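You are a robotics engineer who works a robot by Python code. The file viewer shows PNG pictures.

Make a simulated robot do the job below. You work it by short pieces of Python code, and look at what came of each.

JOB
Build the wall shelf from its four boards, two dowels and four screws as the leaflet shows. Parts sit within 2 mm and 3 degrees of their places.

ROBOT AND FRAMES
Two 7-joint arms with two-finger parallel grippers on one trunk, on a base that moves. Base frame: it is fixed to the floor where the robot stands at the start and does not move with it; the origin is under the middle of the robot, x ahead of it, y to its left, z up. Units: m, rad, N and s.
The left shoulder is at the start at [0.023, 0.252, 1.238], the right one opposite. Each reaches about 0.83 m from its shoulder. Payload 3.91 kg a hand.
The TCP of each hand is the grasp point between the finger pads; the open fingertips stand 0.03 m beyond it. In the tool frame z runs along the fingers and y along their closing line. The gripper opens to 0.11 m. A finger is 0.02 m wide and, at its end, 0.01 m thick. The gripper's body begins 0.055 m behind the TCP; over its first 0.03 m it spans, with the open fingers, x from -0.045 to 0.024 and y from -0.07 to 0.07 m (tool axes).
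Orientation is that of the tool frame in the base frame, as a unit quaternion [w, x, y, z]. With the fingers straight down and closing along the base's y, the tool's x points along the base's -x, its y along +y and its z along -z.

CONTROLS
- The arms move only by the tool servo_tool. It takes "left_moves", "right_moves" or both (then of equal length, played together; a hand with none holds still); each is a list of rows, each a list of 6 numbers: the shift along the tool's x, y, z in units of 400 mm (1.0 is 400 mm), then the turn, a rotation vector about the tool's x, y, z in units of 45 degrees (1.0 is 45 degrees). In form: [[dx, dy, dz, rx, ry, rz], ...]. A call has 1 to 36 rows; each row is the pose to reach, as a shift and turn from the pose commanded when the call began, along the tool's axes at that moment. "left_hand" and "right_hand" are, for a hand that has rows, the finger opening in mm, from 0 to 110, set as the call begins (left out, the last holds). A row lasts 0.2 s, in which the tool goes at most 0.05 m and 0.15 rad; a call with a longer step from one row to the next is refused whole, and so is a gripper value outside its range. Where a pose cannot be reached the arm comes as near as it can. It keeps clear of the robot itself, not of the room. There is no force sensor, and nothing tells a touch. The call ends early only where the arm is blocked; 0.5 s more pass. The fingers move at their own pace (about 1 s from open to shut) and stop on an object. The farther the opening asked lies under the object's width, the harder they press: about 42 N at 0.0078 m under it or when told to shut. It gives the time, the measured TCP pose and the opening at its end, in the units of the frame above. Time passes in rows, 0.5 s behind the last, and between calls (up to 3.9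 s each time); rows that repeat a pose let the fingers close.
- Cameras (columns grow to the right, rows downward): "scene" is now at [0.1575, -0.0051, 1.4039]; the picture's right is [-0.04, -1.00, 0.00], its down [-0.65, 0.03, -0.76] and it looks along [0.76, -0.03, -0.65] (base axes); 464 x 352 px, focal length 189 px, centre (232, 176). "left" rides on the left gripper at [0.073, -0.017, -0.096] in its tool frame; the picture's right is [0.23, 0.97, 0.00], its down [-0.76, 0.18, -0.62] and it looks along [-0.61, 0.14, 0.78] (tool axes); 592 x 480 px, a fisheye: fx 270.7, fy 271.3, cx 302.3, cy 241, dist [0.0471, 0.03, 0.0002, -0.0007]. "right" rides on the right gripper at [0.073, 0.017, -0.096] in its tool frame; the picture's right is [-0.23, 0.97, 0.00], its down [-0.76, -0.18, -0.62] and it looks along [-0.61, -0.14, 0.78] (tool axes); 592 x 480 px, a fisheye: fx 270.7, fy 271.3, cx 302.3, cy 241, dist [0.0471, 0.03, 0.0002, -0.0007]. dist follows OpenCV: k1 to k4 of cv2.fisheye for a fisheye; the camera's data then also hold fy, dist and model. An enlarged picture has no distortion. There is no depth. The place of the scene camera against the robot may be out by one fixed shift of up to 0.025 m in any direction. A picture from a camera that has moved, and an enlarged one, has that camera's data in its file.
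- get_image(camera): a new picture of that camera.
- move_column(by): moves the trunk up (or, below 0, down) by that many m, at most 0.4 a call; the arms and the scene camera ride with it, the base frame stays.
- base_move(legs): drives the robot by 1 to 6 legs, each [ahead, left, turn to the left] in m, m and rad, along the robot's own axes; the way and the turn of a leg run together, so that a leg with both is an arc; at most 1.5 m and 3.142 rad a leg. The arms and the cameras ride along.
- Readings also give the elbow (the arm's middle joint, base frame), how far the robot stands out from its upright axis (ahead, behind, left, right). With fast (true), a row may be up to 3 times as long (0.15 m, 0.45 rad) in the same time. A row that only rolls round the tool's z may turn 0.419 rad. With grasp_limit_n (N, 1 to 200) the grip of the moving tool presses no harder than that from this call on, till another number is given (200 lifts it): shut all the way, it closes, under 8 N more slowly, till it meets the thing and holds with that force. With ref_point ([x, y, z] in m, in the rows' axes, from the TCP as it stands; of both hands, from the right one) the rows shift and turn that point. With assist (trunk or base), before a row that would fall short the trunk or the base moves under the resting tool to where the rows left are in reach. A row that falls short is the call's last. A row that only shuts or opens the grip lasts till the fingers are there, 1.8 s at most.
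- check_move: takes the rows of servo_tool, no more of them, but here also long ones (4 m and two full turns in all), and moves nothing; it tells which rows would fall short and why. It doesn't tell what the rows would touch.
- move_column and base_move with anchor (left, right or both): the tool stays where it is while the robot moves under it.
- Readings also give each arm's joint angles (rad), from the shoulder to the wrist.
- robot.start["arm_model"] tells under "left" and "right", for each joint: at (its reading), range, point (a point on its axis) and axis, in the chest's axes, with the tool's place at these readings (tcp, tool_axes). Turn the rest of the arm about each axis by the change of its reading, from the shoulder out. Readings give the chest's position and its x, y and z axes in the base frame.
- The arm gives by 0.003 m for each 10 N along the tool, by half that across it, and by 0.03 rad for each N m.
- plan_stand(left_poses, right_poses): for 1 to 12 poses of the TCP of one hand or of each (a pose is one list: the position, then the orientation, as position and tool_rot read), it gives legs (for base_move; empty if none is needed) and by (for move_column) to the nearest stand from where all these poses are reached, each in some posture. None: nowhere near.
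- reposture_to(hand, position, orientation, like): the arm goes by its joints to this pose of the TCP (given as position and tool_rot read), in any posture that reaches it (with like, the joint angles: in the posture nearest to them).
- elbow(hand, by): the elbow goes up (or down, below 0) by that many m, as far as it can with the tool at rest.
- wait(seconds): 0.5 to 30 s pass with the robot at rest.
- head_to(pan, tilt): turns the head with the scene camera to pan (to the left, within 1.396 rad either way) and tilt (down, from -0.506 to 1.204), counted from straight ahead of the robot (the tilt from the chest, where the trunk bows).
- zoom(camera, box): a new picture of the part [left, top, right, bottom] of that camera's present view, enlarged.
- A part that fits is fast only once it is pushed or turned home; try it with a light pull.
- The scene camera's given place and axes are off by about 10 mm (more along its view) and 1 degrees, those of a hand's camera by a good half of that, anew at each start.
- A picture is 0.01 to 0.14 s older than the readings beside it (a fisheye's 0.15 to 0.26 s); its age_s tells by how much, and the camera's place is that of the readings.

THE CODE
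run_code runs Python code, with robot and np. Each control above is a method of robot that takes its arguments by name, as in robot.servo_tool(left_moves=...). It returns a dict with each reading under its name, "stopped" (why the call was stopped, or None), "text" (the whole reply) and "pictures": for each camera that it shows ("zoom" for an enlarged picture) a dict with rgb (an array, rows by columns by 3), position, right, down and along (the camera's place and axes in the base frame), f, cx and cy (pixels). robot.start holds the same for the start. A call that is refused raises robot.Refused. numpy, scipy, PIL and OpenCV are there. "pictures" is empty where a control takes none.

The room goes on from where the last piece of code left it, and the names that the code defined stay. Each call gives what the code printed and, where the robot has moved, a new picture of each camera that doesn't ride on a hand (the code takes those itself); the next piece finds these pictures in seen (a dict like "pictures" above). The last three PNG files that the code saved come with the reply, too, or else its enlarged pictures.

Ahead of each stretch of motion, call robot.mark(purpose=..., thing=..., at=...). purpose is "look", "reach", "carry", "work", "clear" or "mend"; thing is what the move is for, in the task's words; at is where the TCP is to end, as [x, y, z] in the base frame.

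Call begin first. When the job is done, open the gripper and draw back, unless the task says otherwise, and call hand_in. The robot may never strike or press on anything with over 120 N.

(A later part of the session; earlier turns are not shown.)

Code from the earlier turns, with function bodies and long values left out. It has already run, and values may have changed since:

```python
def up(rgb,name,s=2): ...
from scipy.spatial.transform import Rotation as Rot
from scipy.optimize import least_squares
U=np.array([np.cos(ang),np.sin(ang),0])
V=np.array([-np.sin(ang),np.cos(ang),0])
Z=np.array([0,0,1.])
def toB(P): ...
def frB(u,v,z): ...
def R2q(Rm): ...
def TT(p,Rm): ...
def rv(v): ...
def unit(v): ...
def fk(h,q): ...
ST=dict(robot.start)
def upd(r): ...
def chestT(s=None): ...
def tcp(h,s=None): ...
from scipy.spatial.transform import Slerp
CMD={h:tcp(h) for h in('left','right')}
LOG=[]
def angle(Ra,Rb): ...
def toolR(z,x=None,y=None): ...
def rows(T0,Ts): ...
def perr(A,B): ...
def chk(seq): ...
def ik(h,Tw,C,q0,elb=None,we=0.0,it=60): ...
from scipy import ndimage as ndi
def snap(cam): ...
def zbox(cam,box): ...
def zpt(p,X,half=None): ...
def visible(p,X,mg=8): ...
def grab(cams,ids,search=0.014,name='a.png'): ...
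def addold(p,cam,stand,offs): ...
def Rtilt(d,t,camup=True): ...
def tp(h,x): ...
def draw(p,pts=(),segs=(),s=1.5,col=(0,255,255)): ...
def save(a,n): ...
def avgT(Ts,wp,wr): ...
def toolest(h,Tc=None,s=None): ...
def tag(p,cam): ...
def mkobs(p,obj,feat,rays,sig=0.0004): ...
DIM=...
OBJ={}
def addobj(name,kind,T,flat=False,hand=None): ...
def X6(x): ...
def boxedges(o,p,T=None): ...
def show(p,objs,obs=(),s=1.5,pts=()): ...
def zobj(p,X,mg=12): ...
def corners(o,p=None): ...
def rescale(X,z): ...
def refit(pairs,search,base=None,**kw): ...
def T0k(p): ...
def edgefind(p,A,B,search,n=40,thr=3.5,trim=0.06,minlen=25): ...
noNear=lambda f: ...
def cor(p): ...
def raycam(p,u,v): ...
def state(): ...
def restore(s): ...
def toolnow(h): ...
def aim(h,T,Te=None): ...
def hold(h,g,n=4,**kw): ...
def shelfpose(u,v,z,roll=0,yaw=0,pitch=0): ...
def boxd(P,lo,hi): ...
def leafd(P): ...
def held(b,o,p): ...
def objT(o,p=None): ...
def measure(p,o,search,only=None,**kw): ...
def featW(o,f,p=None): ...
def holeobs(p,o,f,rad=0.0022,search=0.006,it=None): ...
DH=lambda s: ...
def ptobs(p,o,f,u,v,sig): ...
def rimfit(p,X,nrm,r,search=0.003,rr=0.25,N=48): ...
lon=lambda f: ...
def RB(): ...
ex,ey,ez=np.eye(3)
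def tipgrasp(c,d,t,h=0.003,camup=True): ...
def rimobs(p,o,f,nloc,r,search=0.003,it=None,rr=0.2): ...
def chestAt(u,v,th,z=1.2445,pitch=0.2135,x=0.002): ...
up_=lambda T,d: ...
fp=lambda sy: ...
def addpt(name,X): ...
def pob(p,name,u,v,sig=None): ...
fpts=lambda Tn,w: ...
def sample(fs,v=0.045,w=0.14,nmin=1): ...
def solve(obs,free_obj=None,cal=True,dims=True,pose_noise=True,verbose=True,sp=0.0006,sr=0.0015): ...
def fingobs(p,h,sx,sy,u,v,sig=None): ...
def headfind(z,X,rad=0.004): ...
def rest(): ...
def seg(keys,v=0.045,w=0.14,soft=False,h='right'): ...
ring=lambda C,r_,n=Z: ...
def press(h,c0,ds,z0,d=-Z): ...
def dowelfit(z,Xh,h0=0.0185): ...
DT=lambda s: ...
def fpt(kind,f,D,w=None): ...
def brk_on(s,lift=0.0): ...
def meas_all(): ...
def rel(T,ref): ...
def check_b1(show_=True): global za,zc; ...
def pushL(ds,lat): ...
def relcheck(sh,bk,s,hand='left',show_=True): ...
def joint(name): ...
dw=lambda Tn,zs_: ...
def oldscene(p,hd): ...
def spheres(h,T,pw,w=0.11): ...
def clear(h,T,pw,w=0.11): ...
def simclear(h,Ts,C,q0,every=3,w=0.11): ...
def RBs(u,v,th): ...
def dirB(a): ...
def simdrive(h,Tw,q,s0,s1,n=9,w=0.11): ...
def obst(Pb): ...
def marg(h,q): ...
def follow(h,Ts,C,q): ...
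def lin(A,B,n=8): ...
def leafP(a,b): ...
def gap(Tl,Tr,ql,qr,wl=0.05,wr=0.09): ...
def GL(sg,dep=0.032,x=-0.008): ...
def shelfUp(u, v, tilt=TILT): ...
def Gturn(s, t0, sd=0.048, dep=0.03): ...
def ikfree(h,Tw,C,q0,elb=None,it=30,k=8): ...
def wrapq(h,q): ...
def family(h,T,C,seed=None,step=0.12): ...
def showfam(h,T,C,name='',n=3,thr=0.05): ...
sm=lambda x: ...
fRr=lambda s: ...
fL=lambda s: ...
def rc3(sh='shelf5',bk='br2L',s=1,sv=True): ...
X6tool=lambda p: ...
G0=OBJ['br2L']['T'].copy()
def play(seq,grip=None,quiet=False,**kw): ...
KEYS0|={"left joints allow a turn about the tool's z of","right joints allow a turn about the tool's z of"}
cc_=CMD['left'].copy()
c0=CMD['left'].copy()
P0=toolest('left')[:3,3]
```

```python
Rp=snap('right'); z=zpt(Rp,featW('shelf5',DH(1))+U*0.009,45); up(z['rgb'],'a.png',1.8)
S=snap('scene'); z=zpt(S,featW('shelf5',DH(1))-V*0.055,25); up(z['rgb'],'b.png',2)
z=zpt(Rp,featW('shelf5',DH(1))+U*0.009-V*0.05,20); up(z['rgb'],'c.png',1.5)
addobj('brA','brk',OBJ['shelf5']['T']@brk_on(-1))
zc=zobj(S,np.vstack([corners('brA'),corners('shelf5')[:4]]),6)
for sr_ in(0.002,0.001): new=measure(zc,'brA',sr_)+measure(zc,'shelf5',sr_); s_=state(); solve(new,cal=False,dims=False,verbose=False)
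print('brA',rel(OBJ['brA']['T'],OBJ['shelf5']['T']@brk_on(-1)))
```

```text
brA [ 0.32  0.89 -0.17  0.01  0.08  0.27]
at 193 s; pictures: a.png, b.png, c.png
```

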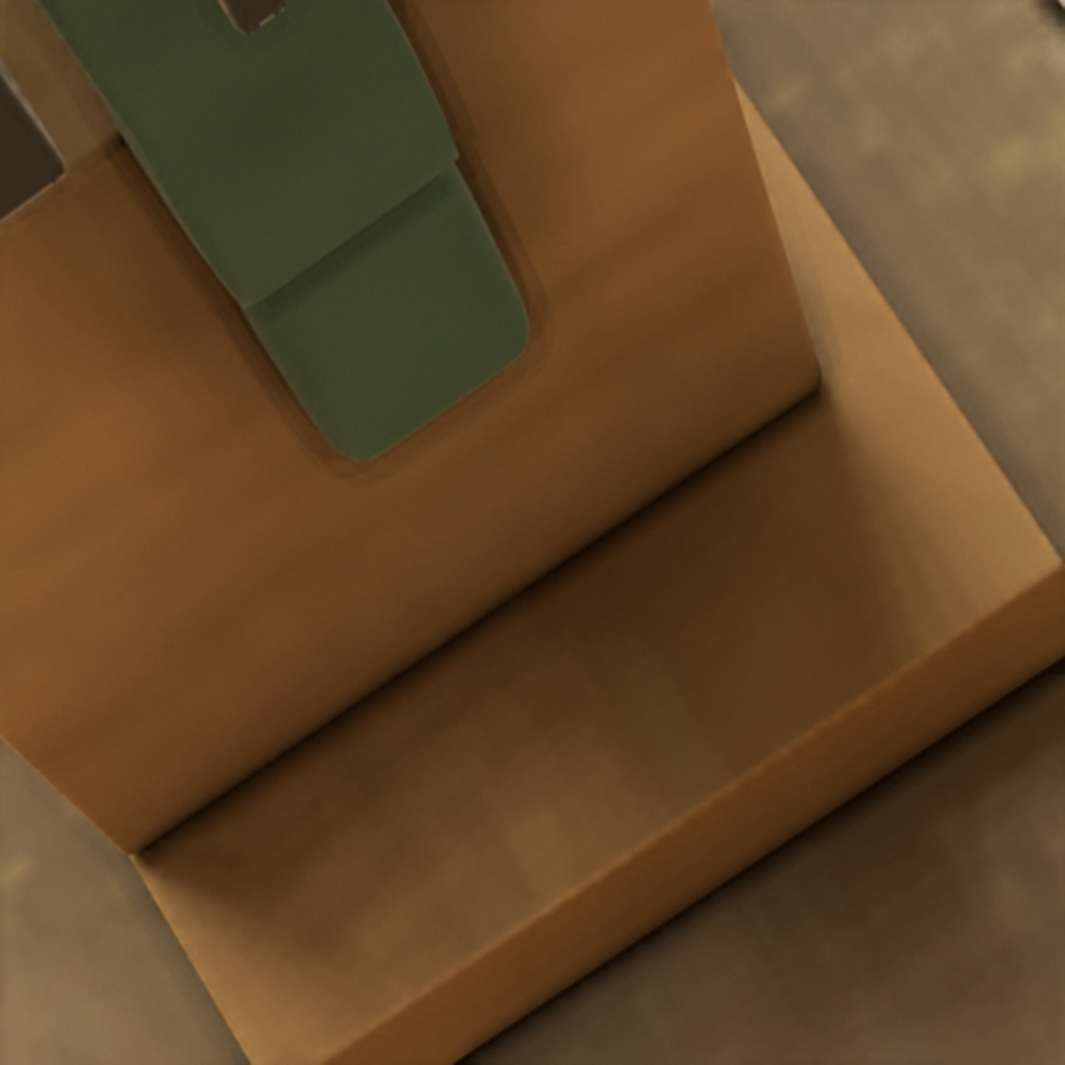

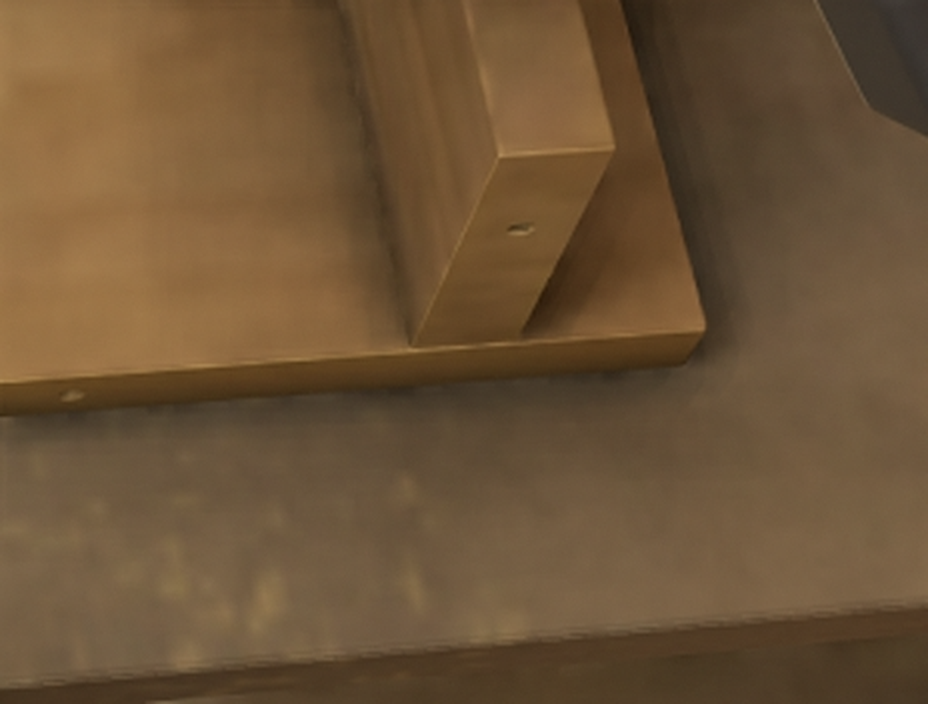

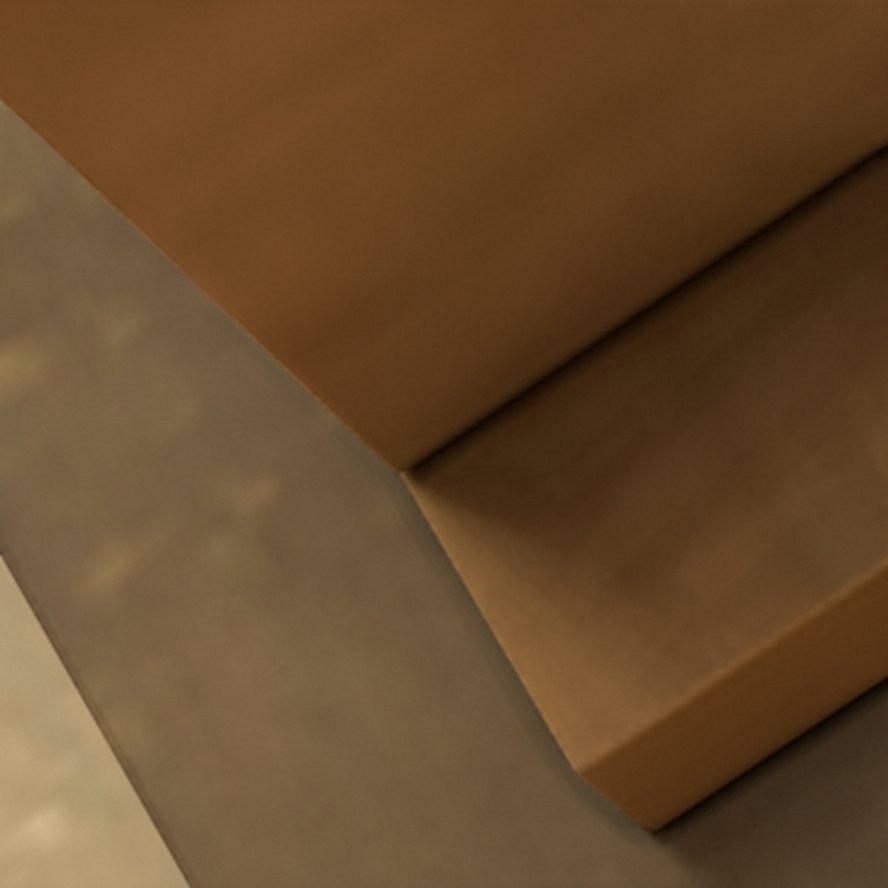

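```python
addobj('brB','brk',OBJ['shelf5']['T']@brk_on(1)); Sh0=OBJ['shelf5']['T']; C=chestT()
Bk0=OBJ['back0']['T']; print(toB(Bk0[:3,3]),np.array([toB(Bk0[:3,i])-toB(0*Z) for i in range(3)]).round(3))
def back_on(lift=0.0):   # back board in shelf frame: x along shelf, y toward bracket tips, z outward
    return TT([0,DIM['Ws']/2+DIM['Tb']/2+lift,DIM['hd']],np.stack([ex,-ez,ey],1))
ShU=shelfUp(0.52,0.055); BkF=ShU@back_on(); print(toB(BkF[:3,3]),[toB(BkF[:3,:3]@fpt('back',('h',i,1),DIM)+BkF[:3,3]).round(3) for i in range(4)])
def Gpinch(al=20,dep=0.045,off=0.012):  # left tool in the placed back's frame
    a=np.radians(al); z_=np.array([np.cos(a),np.sin(a),0]); x_=np.array([-np.sin(a),np.cos(a),0])
    return TT(np.array([-DIM['Lb']/2,-DIM['Wb']/2+off,0])+z_*(dep-0.03),toolR(z_,x=x_))
Bk1=TT(frB(0.197,0.10,0.809),np.stack([V,U,-Z],1))
for nm,T_ in[('pinch',Bk1@Gpinch()),('prepinch',Bk1@Gpinch()@TT([0,0,-0.06],np.eye(3))),('final',BkF@Gpinch())]: print(toB(T_[:3,3])); showfam('left',T_,C,nm)
for tl in(45,):
  for ro in(0,90,-90,180):
    for v in(0.42,0.26): showfam('left',TT(frB(0.197,v-0.005,0.838),Rtilt(V,tl)@rv(ez*np.radians(ro))),C,'drag %d %d %.2f'%(tl,ro,v))
```

```text
[0.1946 0.2577 0.809 ] [[ 0.032 -0.999 -0.   ]
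 [ 0.999  0.032 -0.   ]
 [ 0.    -0.     1.   ]]
[0.52   0.0767 0.907 ] [array([0.401, 0.12 , 0.911]), array([0.465, 0.061, 0.918]), array([0.575, 0.061, 0.918]), array([0.639, 0.12 , 0.911])]
[ 0.1415 -0.0461  0.809 ]
pinch left q6+1 sw -180..177 best sw151 m0.80 [ 0.1  1.1 -1.3  1.7  1.2  1.2  1.1] elb [-0.06 -0.29  1.08]
pinch left q6-1 sw -180..177 best sw151 m0.80 [ 0.1  1.1 -1.3  1.7 -1.9 -1.2 -2. ] elb [-0.06 -0.29  1.08]
[ 0.1209 -0.1025  0.809 ]
prepinch left q6+1 sw -178..179 best sw162 m0.82 [-0.3  1.1 -0.9  1.7  1.   1.2  1.2] elb [-0.05 -0.35  1.09]
prepinch left q6-1 sw -178..179 best sw164 m0.78 [-0.3  1.1 -1.   1.7 -2.1 -1.2 -2. ] elb [-0.06 -0.34  1.09]
[0.3739 0.0216 0.9139]
final left q6+1 sw -19..129 best sw111 m0.53 [ 1.2  1.  -2.   2.   1.   0.6 -1.6] elb [-0.03 -0.12  1.12]
final left q6-1 sw -19..129 best sw111 m0.53 [ 1.2  1.  -2.   2.  -2.2 -0.6  1.5] elb [-0.03 -0.12  1.12]
drag 45 0 0.42 left q6+1 sw -137..139 best sw98 m0.64 [ 1.4  0.4 -1.7  0.7 -2.2  0.4  0.8] elb [0.14 0.01 1.11]
drag 45 0 0.42 left q6-1 sw -137..139 best sw98 m0.64 [ 1.4  0.4 -1.7  0.7  0.9 -0.4 -2.4] elb [0.14 0.01 1.11]
drag 45 0 0.26 left q6+1 none
drag 45 0 0.26 left q6-1 sw -29..131 best sw96 m0.89 [ 1.3  0.8 -1.7  1.6  0.3 -0.8 -1.7] elb [ 0.01 -0.07  1.12]
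drag 45 90 0.42 left q6+1 sw -138..143 best sw101 m0.64 [ 1.4  0.4 -1.8  0.7 -2.2  0.4 -0.7] elb [0.14 0.01 1.12]
drag 45 90 0.42 left q6-1 sw -138..143 best sw44 m0.64 [ 1.1  0.3 -0.7  0.7  0.5 -0.6  1.9] elb [ 0.16 -0.02  1.05]
drag 45 90 0.26 left q6+1 none
drag 45 90 0.26 left q6-1 sw -28..132 best sw42 m0.89 [ 0.5  0.5 -0.5  1.6  0.2 -1.   2.1] elb [ 0.08 -0.17  0.97]
drag 45 -90 0.42 left q6+1 sw -139..142 best sw95 m0.63 [ 1.4  0.4 -1.6  0.7 -2.2  0.4  2.3] elb [0.14 0.01 1.11]
drag 45 -90 0.42 left q6-1 sw -134..142 best sw42 m0.64 [ 1.1  0.3 -0.7  0.7  0.5 -0.6 -1.3] elb [ 0.16 -0.02  1.05]
drag 45 -90 0.26 left q6+1 none
drag 45 -90 0.26 left q6-1 sw -28..132 best sw93 m0.89 [ 1.2  0.8 -1.6  1.6  0.3 -0.8 -0.2] elb [ 0.   -0.08  1.11]
drag 45 180 0.42 left q6+1 sw -140..141 best sw99 m0.64 [ 1.4  0.4 -1.7  0.7 -2.2  0.4 -2.3] elb [0.14 0.01 1.11]
drag 45 180 0.42 left q6-1 sw -140..141 best sw42 m0.64 [ 1.1  0.3 -0.7  0.7  0.5 -0.6  0.3] elb [ 0.16 -0.02  1.05]
drag 45 180 0.26 left q6+1 none
drag 45 180 0.26 left q6-1 sw -29..131 best sw96 m0.89 [ 1.3  0.8 -1.7  1.6  0.3 -0.8  1.4] elb [ 0.01 -0.07  1.12]
at 193 s; pictures: none, as the robot has not moved
```

```python
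def famrange(h,T,C,thr=0.1):
    F=[f for f in family(h,T,C) if f[1][5]<0]
    G=[f for f in F if min(marg(h,np.r_[f[1][:6],0]),9)>thr]
    if not G: return 'none'
    b=max(G,key=lambda f:marg(h,np.r_[f[1][:6],0])); return 'sw %.0f..%.0f best %.0f m%.2f %s elb %s'%(min(f[0] for f in G),max(f[0] for f in G),b[0],marg(h,np.r_[b[1][:6],0]),b[1][:6].round(1),toB(b[3][3]).round(2))
for u,v in((0.52,0.045),(0.52,0.075),(0.57,0.045)):
    Bk=shelfUp(u,v)@back_on()
    for i in(0,1,3):
        H=Bk[:3,:3]@fpt('back',('h',i,1),DIM)+Bk[:3,3]; n_=Bk[:3,2]
        print(u,v,i,toB(H).round(3),famrange('right',TT(H+n_*0.165,toolR(-n_,x=-U)),C))
print('driver',famrange('right',TT(frB(0.914,0.355,0.945),toolR(-Z,x=-U)),C),'|',famrange('right',TT(frB(0.914,0.355,1.05),toolR(-Z,x=-U)),C))
print('yellow',famrange('right',TT(frB(0.914,0.27,0.945),toolR(-Z,x=-U)),C),'|',famrange('right',TT(frB(0.914,0.27,1.05),toolR(-Z,x=-U)),C))
```

```text
0.52 0.045 0 [0.401 0.11  0.911] sw 69..156 best 90 m0.37 [ 1.8 -0.  -1.5  1.3  1.7 -1.6] elb [0.69 0.06 1.25]
0.52 0.045 1 [0.465 0.051 0.918] sw 72..156 best 105 m0.59 [ 2.   0.2 -1.8  1.7  1.9 -1.4] elb [0.77 0.05 1.32]
0.52 0.045 3 [0.639 0.11  0.911] sw 75..137 best 109 m0.62 [ 2.1  0.6 -1.9  1.8  1.9 -1.4] elb [0.9  0.01 1.33]
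0.52 0.075 0 [0.401 0.14  0.911] sw 65..153 best 91 m0.33 [ 1.8 -0.1 -1.6  1.2  1.7 -1.6] elb [0.68 0.06 1.26]
0.52 0.075 1 [0.465 0.081 0.918] sw 70..158 best 106 m0.57 [ 2.   0.2 -1.8  1.6  1.9 -1.4] elb [0.76 0.05 1.32]
0.52 0.075 3 [0.639 0.14  0.911] sw 73..136 best 108 m0.59 [ 2.1  0.6 -1.9  1.7  1.9 -1.4] elb [0.89 0.02 1.32]
0.57 0.045 0 [0.451 0.11  0.911] sw 68..156 best 103 m0.51 [ 2.   0.1 -1.7  1.5  1.9 -1.5] elb [0.74 0.06 1.3 ]
0.57 0.045 1 [0.515 0.051 0.918] sw 70..157 best 112 m0.65 [ 2.1  0.3 -1.9  1.9  2.  -1.3] elb [0.81 0.04 1.35]
0.57 0.045 3 [0.689 0.11  0.911] sw 74..131 best 108 m0.57 [ 2.2  0.7 -2.   1.9  1.9 -1.4] elb [ 0.94 -0.02  1.33]
driver none | none
yellow sw -140..129 best 102 m0.71 [ 1.7  0.8 -1.8  1.1  1.7 -1.3] elb [ 0.96 -0.02  1.22] | sw -142..127 best 104 m0.58 [ 2.   0.9 -1.9  1.2  1.8 -1.4] elb [ 0.97 -0.03  1.28]
at 193 s; pictures: none, as the robot has not moved
```

```python
from scipy.interpolate import CubicSpline,PchipInterpolator
T0_=68
def GturnC(s,t0,camup,sd=0.048,dep=0.03):
    G=Gturn(s,t0,sd,dep); return G@TT([0,0,0],rv(ez*np.pi)) if camup else G
def pick(h,T,C,sw,sg=-1):
    F=[f for f in family(h,T,C,step=0.06) if f[1][5]*sg>0]; return min(F,key=lambda f:abs(f[0]-sw))
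GLt=GturnC(-1,T0_,True); GRt=GturnC(1,T0_,False)
AL=Sh0@GLt; AR=Sh0@GRt; back_=lambda T,d:T@TT([0,0,-d],np.eye(3))
Tn=toolest('left'); Ts_=up_(Tn,0.055); qs,e,_=ik('left',Ts_,C,ST['left_joint angles'])
fe=pick('left',back_(AL,0.06),C,80); qe=fe[1]; print(qs.round(2),qe.round(2),fe[2],toB(fe[3][3]))
def jpath(h,qs_,n=40):
    qs_=np.array(qs_); c=np.r_[0,np.cumsum(np.abs(np.diff(qs_,axis=0)).max(1))]; c/=c[-1]; sp=CubicSpline(c,qs_,bc_type='natural') if len(qs_)>2 else (lambda s:qs_[0]+(qs_[1]-qs_[0])*s)
    return sp
def showj(h,sp,C,n=11,w=0.05,other=None):
    for s in np.linspace(0,1,n):
        q=sp(s); T,p,a=fk(h,q); T=C@T; pw=p@C[:3,:3].T+C[:3,3]; P,R_=spheres(h,T,pw,w); Pb=toB(P)
        asm=(boxd(Pb,[0.36,0.03,0.8],[0.69,0.14,0.90])-R_).min(); o=9
        if other is not None: o=(np.linalg.norm(P[:,None]-other[0][None],axis=2)-R_[:,None]-other[1][None]).min()
        print('%.1f'%s,q.round(2),'tcp',toB(T[:3,3]).round(2),'wr',toB(pw[5]).round(2),'obst %.3f asm %.3f other %.3f'%(clear(h,T,pw,w).min(),asm,o))
def sphnow(h,w): q,e,pw=ik(h,tcp(h),chestT(),ST[h+'_joint angles']); return spheres(h,tcp(h),pw,w)
showj('left',jpath('left',[qs,qe]),C,other=sphnow('right',0.11))
qv=np.array([1.35,0.45,-1.85,2.0,-1.2,0.0,-1.5]); print(); showj('left',jpath('left',[qs,qv,qe]),C,other=sphnow('right',0.11))
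```

```text
[ 1.51 -0.25 -1.59  1.23 -1.84  1.53 -1.68] [ 1.24  0.21 -2.34  2.22 -0.32 -2.13 -0.98] -0.12665959302291574 [ 0.1817 -0.0083  1.0555]
0.0 [ 1.51 -0.25 -1.59  1.23 -1.84  1.53 -1.68] tcp [0.64 0.09 0.95] wr [0.64 0.09 1.14] obst 0.122 asm 0.013 other 0.074
0.1 [ 1.48 -0.2  -1.66  1.33 -1.69  1.17 -1.61] tcp [0.69 0.04 0.93] wr [0.63 0.07 1.11] obst 0.153 asm -0.014 other 0.016
0.2 [ 1.45 -0.15 -1.74  1.42 -1.54  0.8  -1.54] tcp [ 0.72 -0.01  0.93] wr [0.61 0.04 1.08] obst 0.178 asm 0.034 other -0.012
0.3 [ 1.43 -0.11 -1.81  1.52 -1.39  0.43 -1.47] tcp [ 0.74 -0.04  0.95] wr [0.6  0.02 1.05] obst 0.196 asm 0.052 other 0.008
0.4 [ 1.4  -0.06 -1.89  1.62 -1.23  0.07 -1.4 ] tcp [ 0.75 -0.06  0.97] wr [ 0.57 -0.01  1.02] obst 0.203 asm 0.059 other 0.013
0.5 [ 1.37 -0.02 -1.96  1.72 -1.08 -0.3  -1.33] tcp [ 0.74 -0.05  0.98] wr [ 0.55 -0.04  1.  ] obst 0.213 asm 0.064 other 0.008
0.6 [ 1.35  0.03 -2.04  1.82 -0.93 -0.67 -1.26] tcp [ 0.71 -0.03  0.98] wr [ 0.52 -0.07  0.98] obst 0.209 asm 0.060 other 0.020
0.7 [ 1.32  0.08 -2.11  1.92 -0.78 -1.03 -1.19] tcp [ 0.66 -0.01  0.96] wr [ 0.49 -0.1   0.97] obst 0.184 asm 0.036 other 0.046
0.8 [ 1.29  0.12 -2.19  2.02 -0.63 -1.4  -1.12] tcp [0.59 0.01 0.92] wr [ 0.46 -0.14  0.96] obst 0.157 asm 0.002 other 0.104
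0.9 [ 1.27  0.17 -2.26  2.12 -0.47 -1.77 -1.05] tcp [0.5 0.  0.9] wr [ 0.43 -0.17  0.96] obst 0.152 asm -0.013 other 0.195
1.0 [ 1.24  0.21 -2.34  2.22 -0.32 -2.13 -0.98] tcp [ 0.4  -0.02  0.89] wr [ 0.4  -0.2   0.96] obst 0.179 asm 0.020 other 0.276

0.0 [ 1.51 -0.25 -1.59  1.23 -1.84  1.53 -1.68] tcp [0.64 0.09 0.95] wr [0.64 0.09 1.14] obst 0.122 asm 0.013 other 0.074
0.1 [ 1.46 -0.04 -1.64  1.44 -1.69  1.17 -1.65] tcp [0.64 0.06 0.92] wr [0.58 0.09 1.1 ] obst 0.130 asm -0.014 other 0.071
0.2 [ 1.42  0.15 -1.71  1.64 -1.53  0.8  -1.61] tcp [0.62 0.02 0.92] wr [0.51 0.07 1.07] obst 0.146 asm 0.002 other 0.068
0.3 [ 1.39  0.32 -1.77  1.83 -1.38  0.43 -1.57] tcp [ 0.61 -0.01  0.94] wr [0.45 0.04 1.04] obst 0.173 asm 0.036 other 0.081
0.4 [ 1.36  0.43 -1.84  1.98 -1.23  0.07 -1.51] tcp [ 0.6  -0.02  0.97] wr [0.41 0.01 1.02] obst 0.198 asm 0.046 other 0.108
0.5 [ 1.33  0.5  -1.91  2.09 -1.07 -0.3  -1.44] tcp [ 0.58 -0.01  0.99] wr [ 0.39 -0.03  1.01] obst 0.200 asm 0.054 other 0.135
0.6 [ 1.3   0.5  -1.99  2.16 -0.92 -0.67 -1.37] tcp [0.56 0.   0.98] wr [ 0.38 -0.07  1.  ] obst 0.190 asm 0.054 other 0.143
0.7 [ 1.29  0.47 -2.07  2.2  -0.77 -1.03 -1.28] tcp [0.53 0.02 0.96] wr [ 0.38 -0.1   0.99] obst 0.164 asm 0.037 other 0.160
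0.8 [ 1.27  0.4  -2.16  2.22 -0.62 -1.4  -1.18] tcp [0.49 0.01 0.92] wr [ 0.39 -0.14  0.98] obst 0.150 asm -0.002 other 0.195
0.9 [ 1.25  0.31 -2.25  2.22 -0.47 -1.77 -1.08] tcp [0.45 0.   0.9 ] wr [ 0.4  -0.17  0.97] obst 0.154 asm -0.010 other 0.244
1.0 [ 1.24  0.21 -2.34  2.22 -0.32 -2.13 -0.98] tcp [ 0.4  -0.02  0.89] wr [ 0.4  -0.2   0.96] obst 0.179 asm 0.020 other 0.276
at 193 s; pictures: none, as the robot has not moved
```

```python
P7=lambda T:[float(x) for x in np.r_[T[:3,3],R2q(T[:3,:3])]]
for t0 in(55,62,68):
    GLt=GturnC(-1,t0,True); GRt=GturnC(1,t0,False); ShU=shelfUp(0.535,0.05)
    r=robot.plan_stand(left_poses=[P7(Sh0@GLt),P7(up_(Sh0@GLt,0.065)),P7(ShU@GLt)],right_poses=[P7(Sh0@GRt),P7(up_(Sh0@GRt,0.065)),P7(ShU@GRt)]); print(t0,r['text'][:300])
    for nm,T_ in(('A',Sh0@GLt),('Aup',up_(Sh0@GLt,0.065)),('B',ShU@GLt)):
        print('  L',nm,famrange('left',T_,C,0.08))
    for nm,T_ in(('A',Sh0@GRt),('Aup',up_(Sh0@GRt,0.065)),('B',ShU@GRt)):
        print('  R',nm,famrange('right',T_,C,0.08))
    qb=pick('left',ShU@GLt,C,100); qr_=pick('right',ShU@GRt,C,100); print('  clear',clear('left',ShU@GLt,qb[3],0.04).round(3),clear('right',ShU@GRt,qr_[3],0.04).round(3))
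```

```text
55 legs: [[0.0, 0.075, 0.0], [0.0, 0.0, -0.262]]
by: 0.0
  L A sw -42..113 best 54 m0.35 [ 0.8  0.5 -1.6  2.2 -0.4 -1.7] elb [ 0.1  -0.11  0.99]
  L Aup sw -38..124 best 58 m0.18 [ 0.9  0.5 -1.6  2.3 -0.3 -1.8] elb [ 0.1  -0.08  1.01]
  L B sw 70..136 best 113 m0.44 [ 1.6  0.1 -2.1  1.   2.3 -1.6] elb [0.22 0.05 1.18]
  R A sw -37..111 best 20 m0.23 [-0.   0.5 -0.7  2.3 -0.6 -1.2] elb [ 0.88 -0.32  0.94]
  R Aup none
  R B sw 77..134 best 116 m0.44 [ 1.7  0.4 -2.1  1.2  2.2 -1.5] elb [0.83 0.05 1.2 ]
  clear [0.005 0.415 0.386 0.684 0.367] [0.002 0.151 0.16  0.273 0.367]
62 legs: [[0.0, 0.0, -0.262]]
by: 0.0
  L A sw -45..107 best 49 m0.39 [ 0.7  0.5 -1.6  2.1 -0.6 -1.6] elb [ 0.1  -0.14  0.97]
  L Aup sw -44..119 best 54 m0.21 [ 0.9  0.5 -1.6  2.3 -0.5 -1.8] elb [ 0.1 -0.1  1. ]
  L B sw 65..138 best 111 m0.53 [ 1.7  0.2 -2.   1.2  2.2 -1.5] elb [0.2  0.05 1.19]
  R A sw -40..107 best 83 m0.28 [ 1.1  0.7 -2.1  2.2 -0.5 -1.7] elb [ 0.92 -0.06  1.06]
  R Aup sw -39..111 best 111 m0.08 [ 1.6  0.4 -2.5  2.4 -0.1 -1.9] elb [0.85 0.03 1.17]
  R B sw 72..136 best 110 m0.54 [ 1.7  0.4 -2.   1.4  2.1 -1.5] elb [0.86 0.04 1.2 ]
  clear [0.011 0.417 0.388 0.684 0.385] [0.025 0.157 0.164 0.257 0.385]
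68 legs: [[0.0, 0.075, 0.0]]
by: 0.0
  L A sw -50..87 best 43 m0.43 [ 0.6  0.5 -1.6  2.1 -0.8 -1.5] elb [ 0.1  -0.16  0.96]
  L Aup sw -46..70 best 51 m0.24 [ 0.8  0.5 -1.6  2.3 -0.7 -1.7] elb [ 0.1  -0.12  0.99]
  L B sw 61..136 best 104 m0.59 [ 1.6  0.2 -1.9  1.3  2.  -1.4] elb [0.18 0.04 1.19]
  R A sw -45..104 best 73 m0.32 [ 0.9  0.7 -1.9  2.2 -0.7 -1.7] elb [ 0.93 -0.1   1.03]
  R Aup sw -42..93 best 85 m0.12 [ 1.2  0.7 -2.1  2.4 -0.5 -1.9] elb [ 0.92 -0.04  1.09]
  R B sw 67..133 best 107 m0.58 [ 1.7  0.5 -2.   1.5  2.  -1.4] elb [0.87 0.03 1.2 ]
  clear [0.016 0.418 0.39  0.684 0.401] [0.045 0.162 0.168 0.243 0.401]
at 193 s; pictures: scene
```

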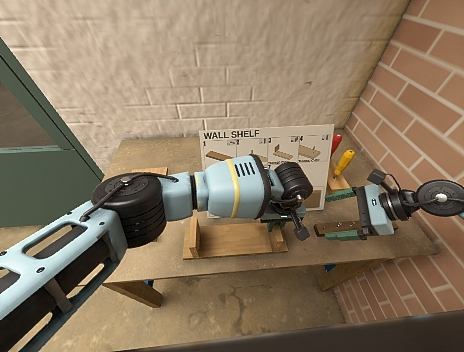

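```python
for t0,sd,dep in((65,0.046,0.055),(60,0.05,0.055),(70,0.044,0.055)):
    GLt=GturnC(-1,t0,True,sd,dep); GRt=GturnC(1,t0,False,sd,dep); ShU=shelfUp(0.535,0.05); print(t0)
    for h,G in(('left',GLt),('right',GRt)):
        for nm,T_ in(('A',Sh0@G),('Aup',up_(Sh0@G,0.07)),('B',ShU@G)):
            r=robot.plan_stand(**{h+'_poses':[P7(T_)]}); print('  ',h,nm,r['legs'],r['by'],famrange(h,T_,C,0.08))
    qb=pick('left',ShU@GLt,C,100); qr_=pick('right',ShU@GRt,C,100); print('  clear',clear('left',ShU@GLt,qb[3],0.04).round(3),clear('right',ShU@GRt,qr_[3],0.04).round(3))
```

```text
65
   left A [] 0.0 sw -42..110 best 48 m0.48 [ 0.7  0.5 -1.5  2.  -0.7 -1.5] elb [ 0.1  -0.15  0.97]
   left Aup [] 0.0 sw -41..119 best 58 m0.28 [ 0.9  0.5 -1.7  2.2 -0.5 -1.7] elb [ 0.1  -0.09  1.  ]
   left B [] -0.1 sw 59..136 best 104 m0.59 [ 1.6  0.2 -2.   1.3  2.  -1.4] elb [0.19 0.04 1.17]
   right A [] 0.0 sw -39..109 best 81 m0.37 [ 1.   0.7 -2.   2.1 -0.5 -1.6] elb [ 0.93 -0.08  1.05]
   right Aup [] 0.0 sw -35..111 best 103 m0.16 [ 1.5  0.5 -2.3  2.4 -0.2 -1.8] elb [0.89 0.01 1.14]
   right B [[0.0, 0.075, 0.0]] 0.0 sw 64..135 best 105 m0.58 [ 1.6  0.5 -1.9  1.4  1.9 -1.4] elb [0.87 0.03 1.18]
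  clear [0.015 0.422 0.388 0.684 0.408] [0.038 0.162 0.166 0.245 0.408]
60
   left A [] 0.0 sw -43..114 best 50 m0.44 [ 0.7  0.5 -1.5  2.1 -0.5 -1.5] elb [ 0.1  -0.14  0.97]
   left Aup [] 0.0 sw -35..122 best 59 m0.25 [ 0.9  0.5 -1.6  2.3 -0.4 -1.7] elb [ 0.1  -0.08  1.01]
   left B [] -0.1 sw 62..138 best 106 m0.52 [ 1.6  0.2 -2.   1.2  2.1 -1.5] elb [0.2  0.04 1.17]
   right A [] 0.0 sw -36..111 best 21 m0.33 [-0.   0.5 -0.7  2.2 -0.7 -1.1] elb [ 0.88 -0.31  0.94]
   right Aup [] 0.0 sw -32..116 best 21 m0.13 [ 0.   0.5 -0.7  2.4 -0.6 -1.2] elb [ 0.88 -0.3   0.94]
   right B [] -0.2 sw 71..134 best 109 m0.53 [ 1.6  0.4 -2.   1.3  2.  -1.5] elb [0.85 0.03 1.18]
  clear [0.01  0.419 0.387 0.684 0.392] [0.02  0.156 0.16  0.257 0.392]
70
   left A [] 0.0 sw -44..106 best 44 m0.52 [ 0.6  0.5 -1.5  2.  -0.8 -1.5] elb [ 0.1  -0.17  0.96]
   left Aup [] 0.0 sw -42..83 best 55 m0.31 [ 0.8  0.5 -1.7  2.2 -0.6 -1.7] elb [ 0.1  -0.11  0.99]
   left B [] -0.1 sw 53..138 best 103 m0.62 [ 1.6  0.3 -1.9  1.4  1.9 -1.4] elb [0.17 0.04 1.17]
   right A [] 0.0 sw -40..110 best 75 m0.42 [ 0.9  0.7 -1.9  2.1 -0.7 -1.6] elb [ 0.93 -0.1   1.03]
   right Aup [] 0.0 sw -39..104 best 89 m0.20 [ 1.3  0.7 -2.1  2.3 -0.5 -1.8] elb [ 0.92 -0.04  1.09]
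   right B [[0.0, 0.075, 0.0]] 0.0 sw 62..135 best 102 m0.61 [ 1.6  0.5 -1.9  1.5  1.8 -1.4] elb [0.88 0.02 1.17]
  clear [0.02  0.423 0.39  0.684 0.423] [0.05  0.167 0.169 0.234 0.423]
at 193 s; pictures: scene
```

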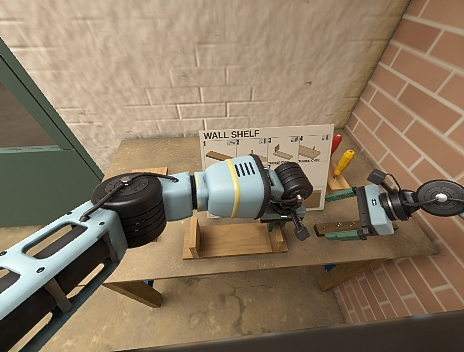

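```python
GLt=GturnC(-1,72,True,0.044,0.055); GRt=GturnC(1,72,False,0.044,0.055); ShU=shelfUp(0.53,0.047); AL=Sh0@GLt; AR=Sh0@GRt
def swv(h,pw):
    axs=unit(pw[5]-pw[1]); e1=unit(-Z-axs*(-Z@axs)); e2=np.cross(axs,e1)*(1 if h=='left' else -1); d=pw[3]-pw[1]; return np.degrees(np.arctan2(d@e2,d@e1))
def armq(h,W,sw,q0,C):
    def res(x):
        T,p,a=fk(h,np.r_[x,q0[4:]]); pw=p@C[:3,:3].T+C[:3,3]; return np.r_[pw[5]-W,(swv(h,pw)-sw)*0.003]
    return np.r_[least_squares(res,q0[:4]).x,q0[4:]]
def fkW(h,q,C): T,p,a=fk(h,q); return C@T,p@C[:3,:3].T+C[:3,3]
Tn=toolest('left'); Ts_=up_(Tn,0.07); qs,e,pw=ik('left',Ts_,C,ST['left_joint angles']); print(swv('left',pw))
ALu=up_(AL,0.075); qe=pick('left',ALu,C,62)[1]; print(qe.round(2))
qv1=armq('left',frB(0.52,0.07,1.16),100,np.r_[qs[:4],-1.6,0.9,-1.65],C); qv2=armq('left',frB(0.41,0.0,1.10),85,np.r_[qs[:4],-1.25,0.0,-1.6],C); qv3=armq('left',frB(0.38,-0.07,1.05),72,np.r_[qe[:4],-0.9,-0.9,-1.55],C)
spL=jpath('left',[qs,qv1,qv2,qv3,qe]); showj('left',spL,C,n=13,other=sphnow('right',0.11))
def emu(h,Ts,C,q,pr=True,ev=3):
    q=np.array(q,float); prev=fkW(h,q,C)[0]; out=[]
    for i,T in enumerate(Ts):
        for Ti in lin(prev,T,2): q,e,pw=ik(h,Ti,C,q,it=15)
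        prev=T; out.append((q.copy(),e,pw))
        if pr and(i%ev==0 or i==len(Ts)-1): print(i,'e%.4f'%e,q.round(2),'sw %.0f'%swv(h,pw),'elb',toB(pw[3]).round(2),clear(h,T,pw,0.05).round(3)[[0,1,3]])
    return out
keysL=[Tn,up_(Tn,0.04)]+[fkW('left',spL(s),C)[0] for s in np.linspace(0.03,0.97,14)]+[up_(AL,0.05),AL]
sL=seg(keysL,soft=True,h='left'); print(len(sL)); o=emu('left',sL,C,ST['left_joint angles'])
```

```text
78.91477616204946
[ 0.94  0.5  -1.77  2.2  -0.62 -1.76 -1.51]
0.0 [ 1.53 -0.24 -1.57  1.24 -1.83  1.56 -1.67] tcp [0.64 0.09 0.96] wr [0.64 0.09 1.15] obst 0.129 asm 0.028 other 0.069
0.1 [ 1.67 -0.09 -1.7   1.47 -1.73  1.28 -1.66] tcp [0.62 0.1  0.98] wr [0.59 0.08 1.16] obst 0.122 asm 0.037 other 0.095
0.2 [ 1.77  0.06 -1.8   1.67 -1.64  1.   -1.65] tcp [0.6  0.08 0.98] wr [0.54 0.07 1.16] obst 0.139 asm 0.040 other 0.104
0.2 [ 1.77  0.2  -1.84  1.85 -1.54  0.73 -1.64] tcp [0.6  0.04 0.99] wr [0.49 0.06 1.15] obst 0.182 asm 0.046 other 0.104
0.3 [ 1.68  0.32 -1.82  1.98 -1.43  0.45 -1.63] tcp [ 0.6  -0.    1.02] wr [0.45 0.04 1.13] obst 0.215 asm 0.082 other 0.119
0.4 [ 1.55  0.42 -1.77  2.09 -1.32  0.18 -1.61] tcp [ 0.6  -0.02  1.06] wr [0.42 0.02 1.11] obst 0.234 asm 0.122 other 0.146
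0.5 [ 1.41  0.5  -1.71  2.17 -1.21 -0.1  -1.59] tcp [ 0.59 -0.02  1.09] wr [ 0.4  -0.01  1.09] obst 0.247 asm 0.139 other 0.168
0.6 [ 1.3   0.56 -1.68  2.24 -1.1  -0.38 -1.58] tcp [0.57 0.01 1.11] wr [ 0.39 -0.03  1.08] obst 0.250 asm 0.130 other 0.189
0.7 [ 1.2   0.58 -1.67  2.28 -0.99 -0.65 -1.56] tcp [0.54 0.03 1.11] wr [ 0.38 -0.05  1.06] obst 0.231 asm 0.125 other 0.200
0.8 [ 1.12  0.59 -1.67  2.29 -0.89 -0.93 -1.55] tcp [0.51 0.06 1.08] wr [ 0.38 -0.07  1.05] obst 0.189 asm 0.112 other 0.217
0.8 [ 1.05  0.57 -1.69  2.28 -0.8  -1.21 -1.53] tcp [0.48 0.08 1.03] wr [ 0.39 -0.09  1.03] obst 0.153 asm 0.078 other 0.232
0.9 [ 1.    0.54 -1.73  2.24 -0.71 -1.48 -1.52] tcp [0.44 0.08 0.98] wr [ 0.39 -0.11  1.01] obst 0.132 asm 0.045 other 0.244
1.0 [ 0.94  0.5  -1.77  2.2  -0.62 -1.76 -1.51] tcp [0.4  0.06 0.93] wr [ 0.4  -0.12  0.99] obst 0.129 asm 0.008 other 0.257
34
0 e0.0000 [ 1.45 -0.26 -1.63  1.17 -1.88  1.47 -1.7 ] sw 79 elb [0.34 0.02 1.14] [0.104 0.241 0.456]
3 e0.0000 [ 1.5  -0.   -1.51  1.57 -1.89  1.38 -1.71] sw 77 elb [0.26 0.04 1.15] [0.127 0.291 0.507]
6 e0.0000 [ 1.33  0.23 -1.38  1.86 -1.81  1.16 -1.69] sw 67 elb [0.18 0.02 1.1 ] [0.187 0.34  0.533]
9 e0.0000 [ 1.14  0.32 -1.27  2.   -1.73  0.95 -1.61] sw 59 elb [ 0.15 -0.02  1.06] [0.219 0.366 0.53 ]
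12 e0.0000 [ 0.95  0.38 -1.16  2.1  -1.7   0.71 -1.5 ] sw 51 elb [ 0.14 -0.06  1.01] [0.236 0.383 0.536]
15 e0.0000 [ 0.75  0.4  -1.05  2.19 -1.8   0.49 -1.28] sw 43 elb [ 0.13 -0.11  0.98] [0.25  0.395 0.556]
18 e0.0000 [ 0.46  0.32 -0.85  2.25 -2.11  0.41 -0.94] sw 27 elb [ 0.15 -0.18  0.93] [0.246 0.404 0.572]
21 e0.0000 [ 0.13  0.09 -0.62  2.29 -2.43  0.49 -0.73] sw 2 elb [ 0.22 -0.28  0.91] [0.211 0.405 0.601]
24 e0.0000 [-0.14 -0.18 -0.46  2.28 -2.72  0.52 -0.65] sw -24 elb [ 0.31 -0.37  0.93] [0.16  0.411 0.641]
27 e0.0281 [-0.4  -0.4  -0.33  2.25 -2.86  0.46 -0.76] sw -48 elb [ 0.38 -0.43  0.98] [0.133 0.448 0.681]
30 e0.0566 [-0.46 -0.4  -0.17  2.06 -2.86  0.22 -0.86] sw -55 elb [ 0.37 -0.44  0.99] [0.104 0.486 0.696]
33 e0.0494 [-0.43 -0.4  -0.15  1.98 -2.86  0.16 -0.84] sw -55 elb [ 0.37 -0.43  0.98] [0.093 0.485 0.695]
at 193 s; pictures: none, as the robot has not moved
```

```python
S1=TT(frB(0.55,0.07,1.0),rv(-V*np.radians(22))@Tn[:3,:3])
sL=seg([Tn,up_(Tn,0.045),S1],soft=False,h='left'); o=emu('left',sL,C,ST['left_joint angles']); q1=o[-1][0]
E1=up_(AL,0.085); qe=pick('left',E1,C,66)[1]
showj('left',jpath('left',[q1,qe]),C,n=11,other=sphnow('right',0.11))
sA=seg([E1,AL],soft=True,h='left'); o=emu('left',sA,C,qe)
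def turnpath(S0,S1_,lift=0.012):
    cs=np.array([[a*DIM['Ls']/2,b*DIM['Ws']/2,c*DIM['Ts']/2] for a in(-1,1) for b in(-1,1) for c in(-1,1)]+[[a*0.128,y,-DIM['Ts']/2-0.08] for a in(-1,1) for y in(-0.04,0.05)])
    sl=Slerp([0,1],Rot.from_matrix([S0[:3,:3],S1_[:3,:3]])); g=np.array([0,-0.0,-0.03])
    P0_,P1_=S0[:3,:3]@g+S0[:3,3],S1_[:3,:3]@g+S1_[:3,3]
    ss=np.linspace(0,1,41); zs=[]; 
    def base(s):
        R_=sl(float(sm(np.clip((s-0.04)/0.9,0,1))*0.5+0.5*np.clip((s-0.04)/0.9,0,1))).as_matrix(); return TT(P0_+(P1_-P0_)*sm(s)-R_@g,R_)
    need=np.array([DIM['zt']-(cs@base(s)[:3,:3].T+base(s)[:3,3])[:,2].min() for s in ss]); need[0]=need[-1]=0
    zz=need+lift*np.minimum(1,np.minimum(ss,1-ss)/0.08); zz=np.maximum(zz,ndi.gaussian_filter1d(zz,1.5,mode='constant')); zz[0]=zz[-1]=0; fz=PchipInterpolator(ss,zz)
    return (lambda s:up_(base(s),float(fz(s)))),cs
fT,cs=turnpath(Sh0,ShU); sq=sample({'left':lambda s:fT(s)@GLt,'right':lambda s:fT(s)@GRt},0.03,0.11); print(len(sq['left']))
o=emu('left',sq['left'],C,o[-1][0])
for s in np.linspace(0,1,11): Pb=toB(cs@fT(s)[:3,:3].T+fT(s)[:3,3]); print('%.1f'%s,Pb.min(0).round(3),Pb.max(0).round(3),obst(Pb)[:,0].min().round(3))
```

```text
0 e0.0000 [ 1.44 -0.26 -1.63  1.17 -1.88  1.47 -1.71] sw 79 elb [0.35 0.02 1.14] [0.102 0.24  0.456]
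3 e0.0000 [ 1.48  0.07 -1.49  1.66 -1.86  1.41 -1.6 ] sw 75 elb [0.24 0.04 1.15] [0.144 0.317 0.531]
5 e0.0000 [ 1.45  0.26 -1.42  1.86 -1.86  1.33 -1.6 ] sw 74 elb [0.17 0.03 1.14] [0.158 0.353 0.579]
0.0 [ 1.45  0.26 -1.42  1.86 -1.86  1.33 -1.6 ] tcp [0.55 0.07 1.  ] wr [0.48 0.07 1.18] obst 0.158 asm 0.055 other 0.153
0.1 [ 1.41  0.28 -1.46  1.9  -1.73  1.02 -1.59] tcp [0.59 0.03 1.  ] wr [0.47 0.06 1.15] obst 0.192 asm 0.055 other 0.112
0.2 [ 1.36  0.3  -1.5   1.94 -1.6   0.71 -1.58] tcp [ 0.62 -0.    1.02] wr [0.47 0.04 1.13] obst 0.212 asm 0.087 other 0.106
0.3 [ 1.32  0.33 -1.54  1.97 -1.47  0.39 -1.57] tcp [ 0.64 -0.02  1.05] wr [0.46 0.02 1.1 ] obst 0.215 asm 0.113 other 0.114
0.4 [ 1.27  0.35 -1.58  2.01 -1.34  0.08 -1.55] tcp [ 0.64 -0.02  1.08] wr [0.45 0.01 1.08] obst 0.221 asm 0.116 other 0.122
0.5 [ 1.23  0.37 -1.62  2.05 -1.22 -0.24 -1.54] tcp [0.63 0.01 1.09] wr [ 0.45 -0.01  1.06] obst 0.228 asm 0.102 other 0.131
0.6 [ 1.19  0.4  -1.66  2.08 -1.09 -0.55 -1.53] tcp [0.61 0.04 1.09] wr [ 0.44 -0.03  1.05] obst 0.217 asm 0.092 other 0.139
0.7 [ 1.14  0.42 -1.7   2.12 -0.96 -0.86 -1.52] tcp [0.57 0.06 1.07] wr [ 0.43 -0.05  1.03] obst 0.183 asm 0.088 other 0.161
0.8 [ 1.1   0.44 -1.74  2.16 -0.83 -1.18 -1.5 ] tcp [0.53 0.08 1.03] wr [ 0.42 -0.08  1.02] obst 0.147 asm 0.069 other 0.189
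0.9 [ 1.06  0.46 -1.78  2.19 -0.7  -1.49 -1.49] tcp [0.47 0.08 0.98] wr [ 0.41 -0.1   1.01] obst 0.128 asm 0.043 other 0.221
1.0 [ 1.01  0.49 -1.82  2.23 -0.57 -1.81 -1.48] tcp [0.4  0.06 0.94] wr [ 0.4  -0.12  1.  ] obst 0.134 asm 0.018 other 0.257
0 e0.0000 [ 0.97  0.48 -1.85  2.13 -0.62 -1.75 -1.41] sw 65 elb [ 0.1  -0.07  1.01] [0.116 0.485 0.695]
3 e0.0000 [ 0.92  0.46 -1.89  1.98 -0.66 -1.68 -1.31] sw 65 elb [ 0.11 -0.09  1.  ] [0.093 0.485 0.695]
20
0 e0.0000 [ 0.93  0.47 -1.87  2.02 -0.63 -1.69 -1.34] sw 65 elb [ 0.11 -0.08  1.  ] [0.097 0.485 0.695]
3 e0.0000 [ 1.    0.5  -1.71  2.17 -0.22 -1.68 -1.48] sw 65 elb [ 0.1  -0.07  1.02] [0.104 0.484 0.694]
6 e0.0000 [ 1.06  0.5  -1.52  2.19  0.25 -1.68 -1.6 ] sw 65 elb [ 0.1  -0.05  1.04] [0.107 0.474 0.693]
9 e0.0000 [ 1.1   0.47 -1.37  2.07  0.68 -1.7  -1.72] sw 64 elb [ 0.11 -0.04  1.05] [0.107 0.459 0.692]
12 e0.0000 [ 1.13  0.42 -1.27  1.85  1.02 -1.74 -1.86] sw 63 elb [ 0.12 -0.03  1.06] [0.088 0.445 0.691]
15 e0.0000 [ 1.14  0.32 -1.22  1.55  1.27 -1.81 -2.02] sw 61 elb [ 0.15 -0.01  1.06] [0.043 0.433 0.689]
18 e0.0000 [ 1.13  0.28 -1.22  1.42  1.32 -1.83 -2.09] sw 61 elb [ 0.17 -0.01  1.05] [0.028 0.43  0.689]
19 e0.0000 [ 1.13  0.28 -1.22  1.42  1.32 -1.83 -2.09] sw 61 elb [ 0.17 -0.01  1.05] [0.028 0.43  0.689]
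0.0 [0.364 0.033 0.8  ] [0.684 0.133 0.897] 0.039
0.1 [0.364 0.03  0.812] [0.684 0.131 0.915] 0.044
0.2 [0.364 0.025 0.812] [0.685 0.134 0.928] 0.051
0.3 [0.365 0.02  0.812] [0.685 0.141 0.941] 0.06
0.4 [0.366 0.017 0.812] [0.686 0.147 0.949] 0.069
0.5 [0.367 0.017 0.812] [0.687 0.149 0.951] 0.06
0.6 [0.368 0.021 0.812] [0.688 0.148 0.945] 0.052
0.7 [0.369 0.027 0.812] [0.689 0.143 0.933] 0.047
0.8 [0.369 0.034 0.812] [0.689 0.136 0.918] 0.044
0.9 [0.37  0.033 0.812] [0.69  0.137 0.913] 0.045
1.0 [0.37  0.031 0.8  ] [0.69  0.139 0.901] 0.044
at 193 s; pictures: none, as the robot has not moved
```

```python
robot.mark(purpose='clear',thing='second bracket',at=[float(x) for x in S1[:3,3]])
r=play({'left':[up_(c0,-d) for d in(0.016,0.010,0.007)]},quiet=True)
r=hold('left',46,1,quiet=True)
cl=CMD['left']; sL=seg([cl,up_(cl,0.045),S1],soft=False,h='left')
robot.mark(purpose='reach',thing='first bracket (to turn the assembly)',at=[float(x) for x in AL[:3,3]])
r=play({'left':sL})
if not r['stopped']:
    r=upd(robot.reposture_to(hand='left',position=[float(x) for x in E1[:3,3]],orientation=[float(x) for x in R2q(E1[:3,:3])],like=[float(x) for x in qe])); rest(); CMD['left']=E1.copy()
    print(r['text']); print(perr(tcp('left'),E1))
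Lp=snap('left'); save(show(Lp,['shelf5','brA','brB'],s=1.6),'a.png'); S=snap('scene'); save(show(S,['shelf5','brA','brB'],s=2.2),'s.png')
```

```text
left B [0.5514 0.0698 1.0019] err [ 1.1 -0.8  1.9  4.   4.1 -1.1] w 0.0468 elb [0.177 0.032 1.133] q [1.429, 0.255, -1.396, 1.874, -1.871, 1.367, -1.597]
clock: 203.5
left_position: [0.6507, -0.2874, 0.9389]
left_tool_rot: [-0.316, 0.682, 0.436, 0.495]
left_width: 0.0468
left_joint angles: [0.965, 0.499, -1.775, 2.239, -0.607, -1.791, -1.518]
left_elbow: [0.3208, -0.2766, 1.014]
right_position: [1.0077, -0.4397, 0.9627]
right_tool_rot: [-0.35, 0.369, 0.848, 0.151]
right_width: 0.1101
right_joint angles: [0.759, 1.497, -0.995, 2.115, -1.216, 0.621, -0.941]
right_elbow: [1.136, -0.8227, 1.2105]
trunk travel left (down, up): [-0.495, 0.02]
robot x, y, heading: [0.5838, -0.6426, 1.15]
stands out: [0.429, 0.28, 0.451, 0.651]
chest position: [0.5817, -0.6401, 1.245]
chest axes: [[0.3993, 0.893, -0.2077], [-0.9129, 0.4082, 0.0], [0.0848, 0.1896, 0.9782]]
head pan, tilt: [-0.099, 0.85]
[-1.0436  0.196   1.1607 -1.4906  0.0244  3.7346]
at 204 s; pictures: scene, a.png, s.png
```

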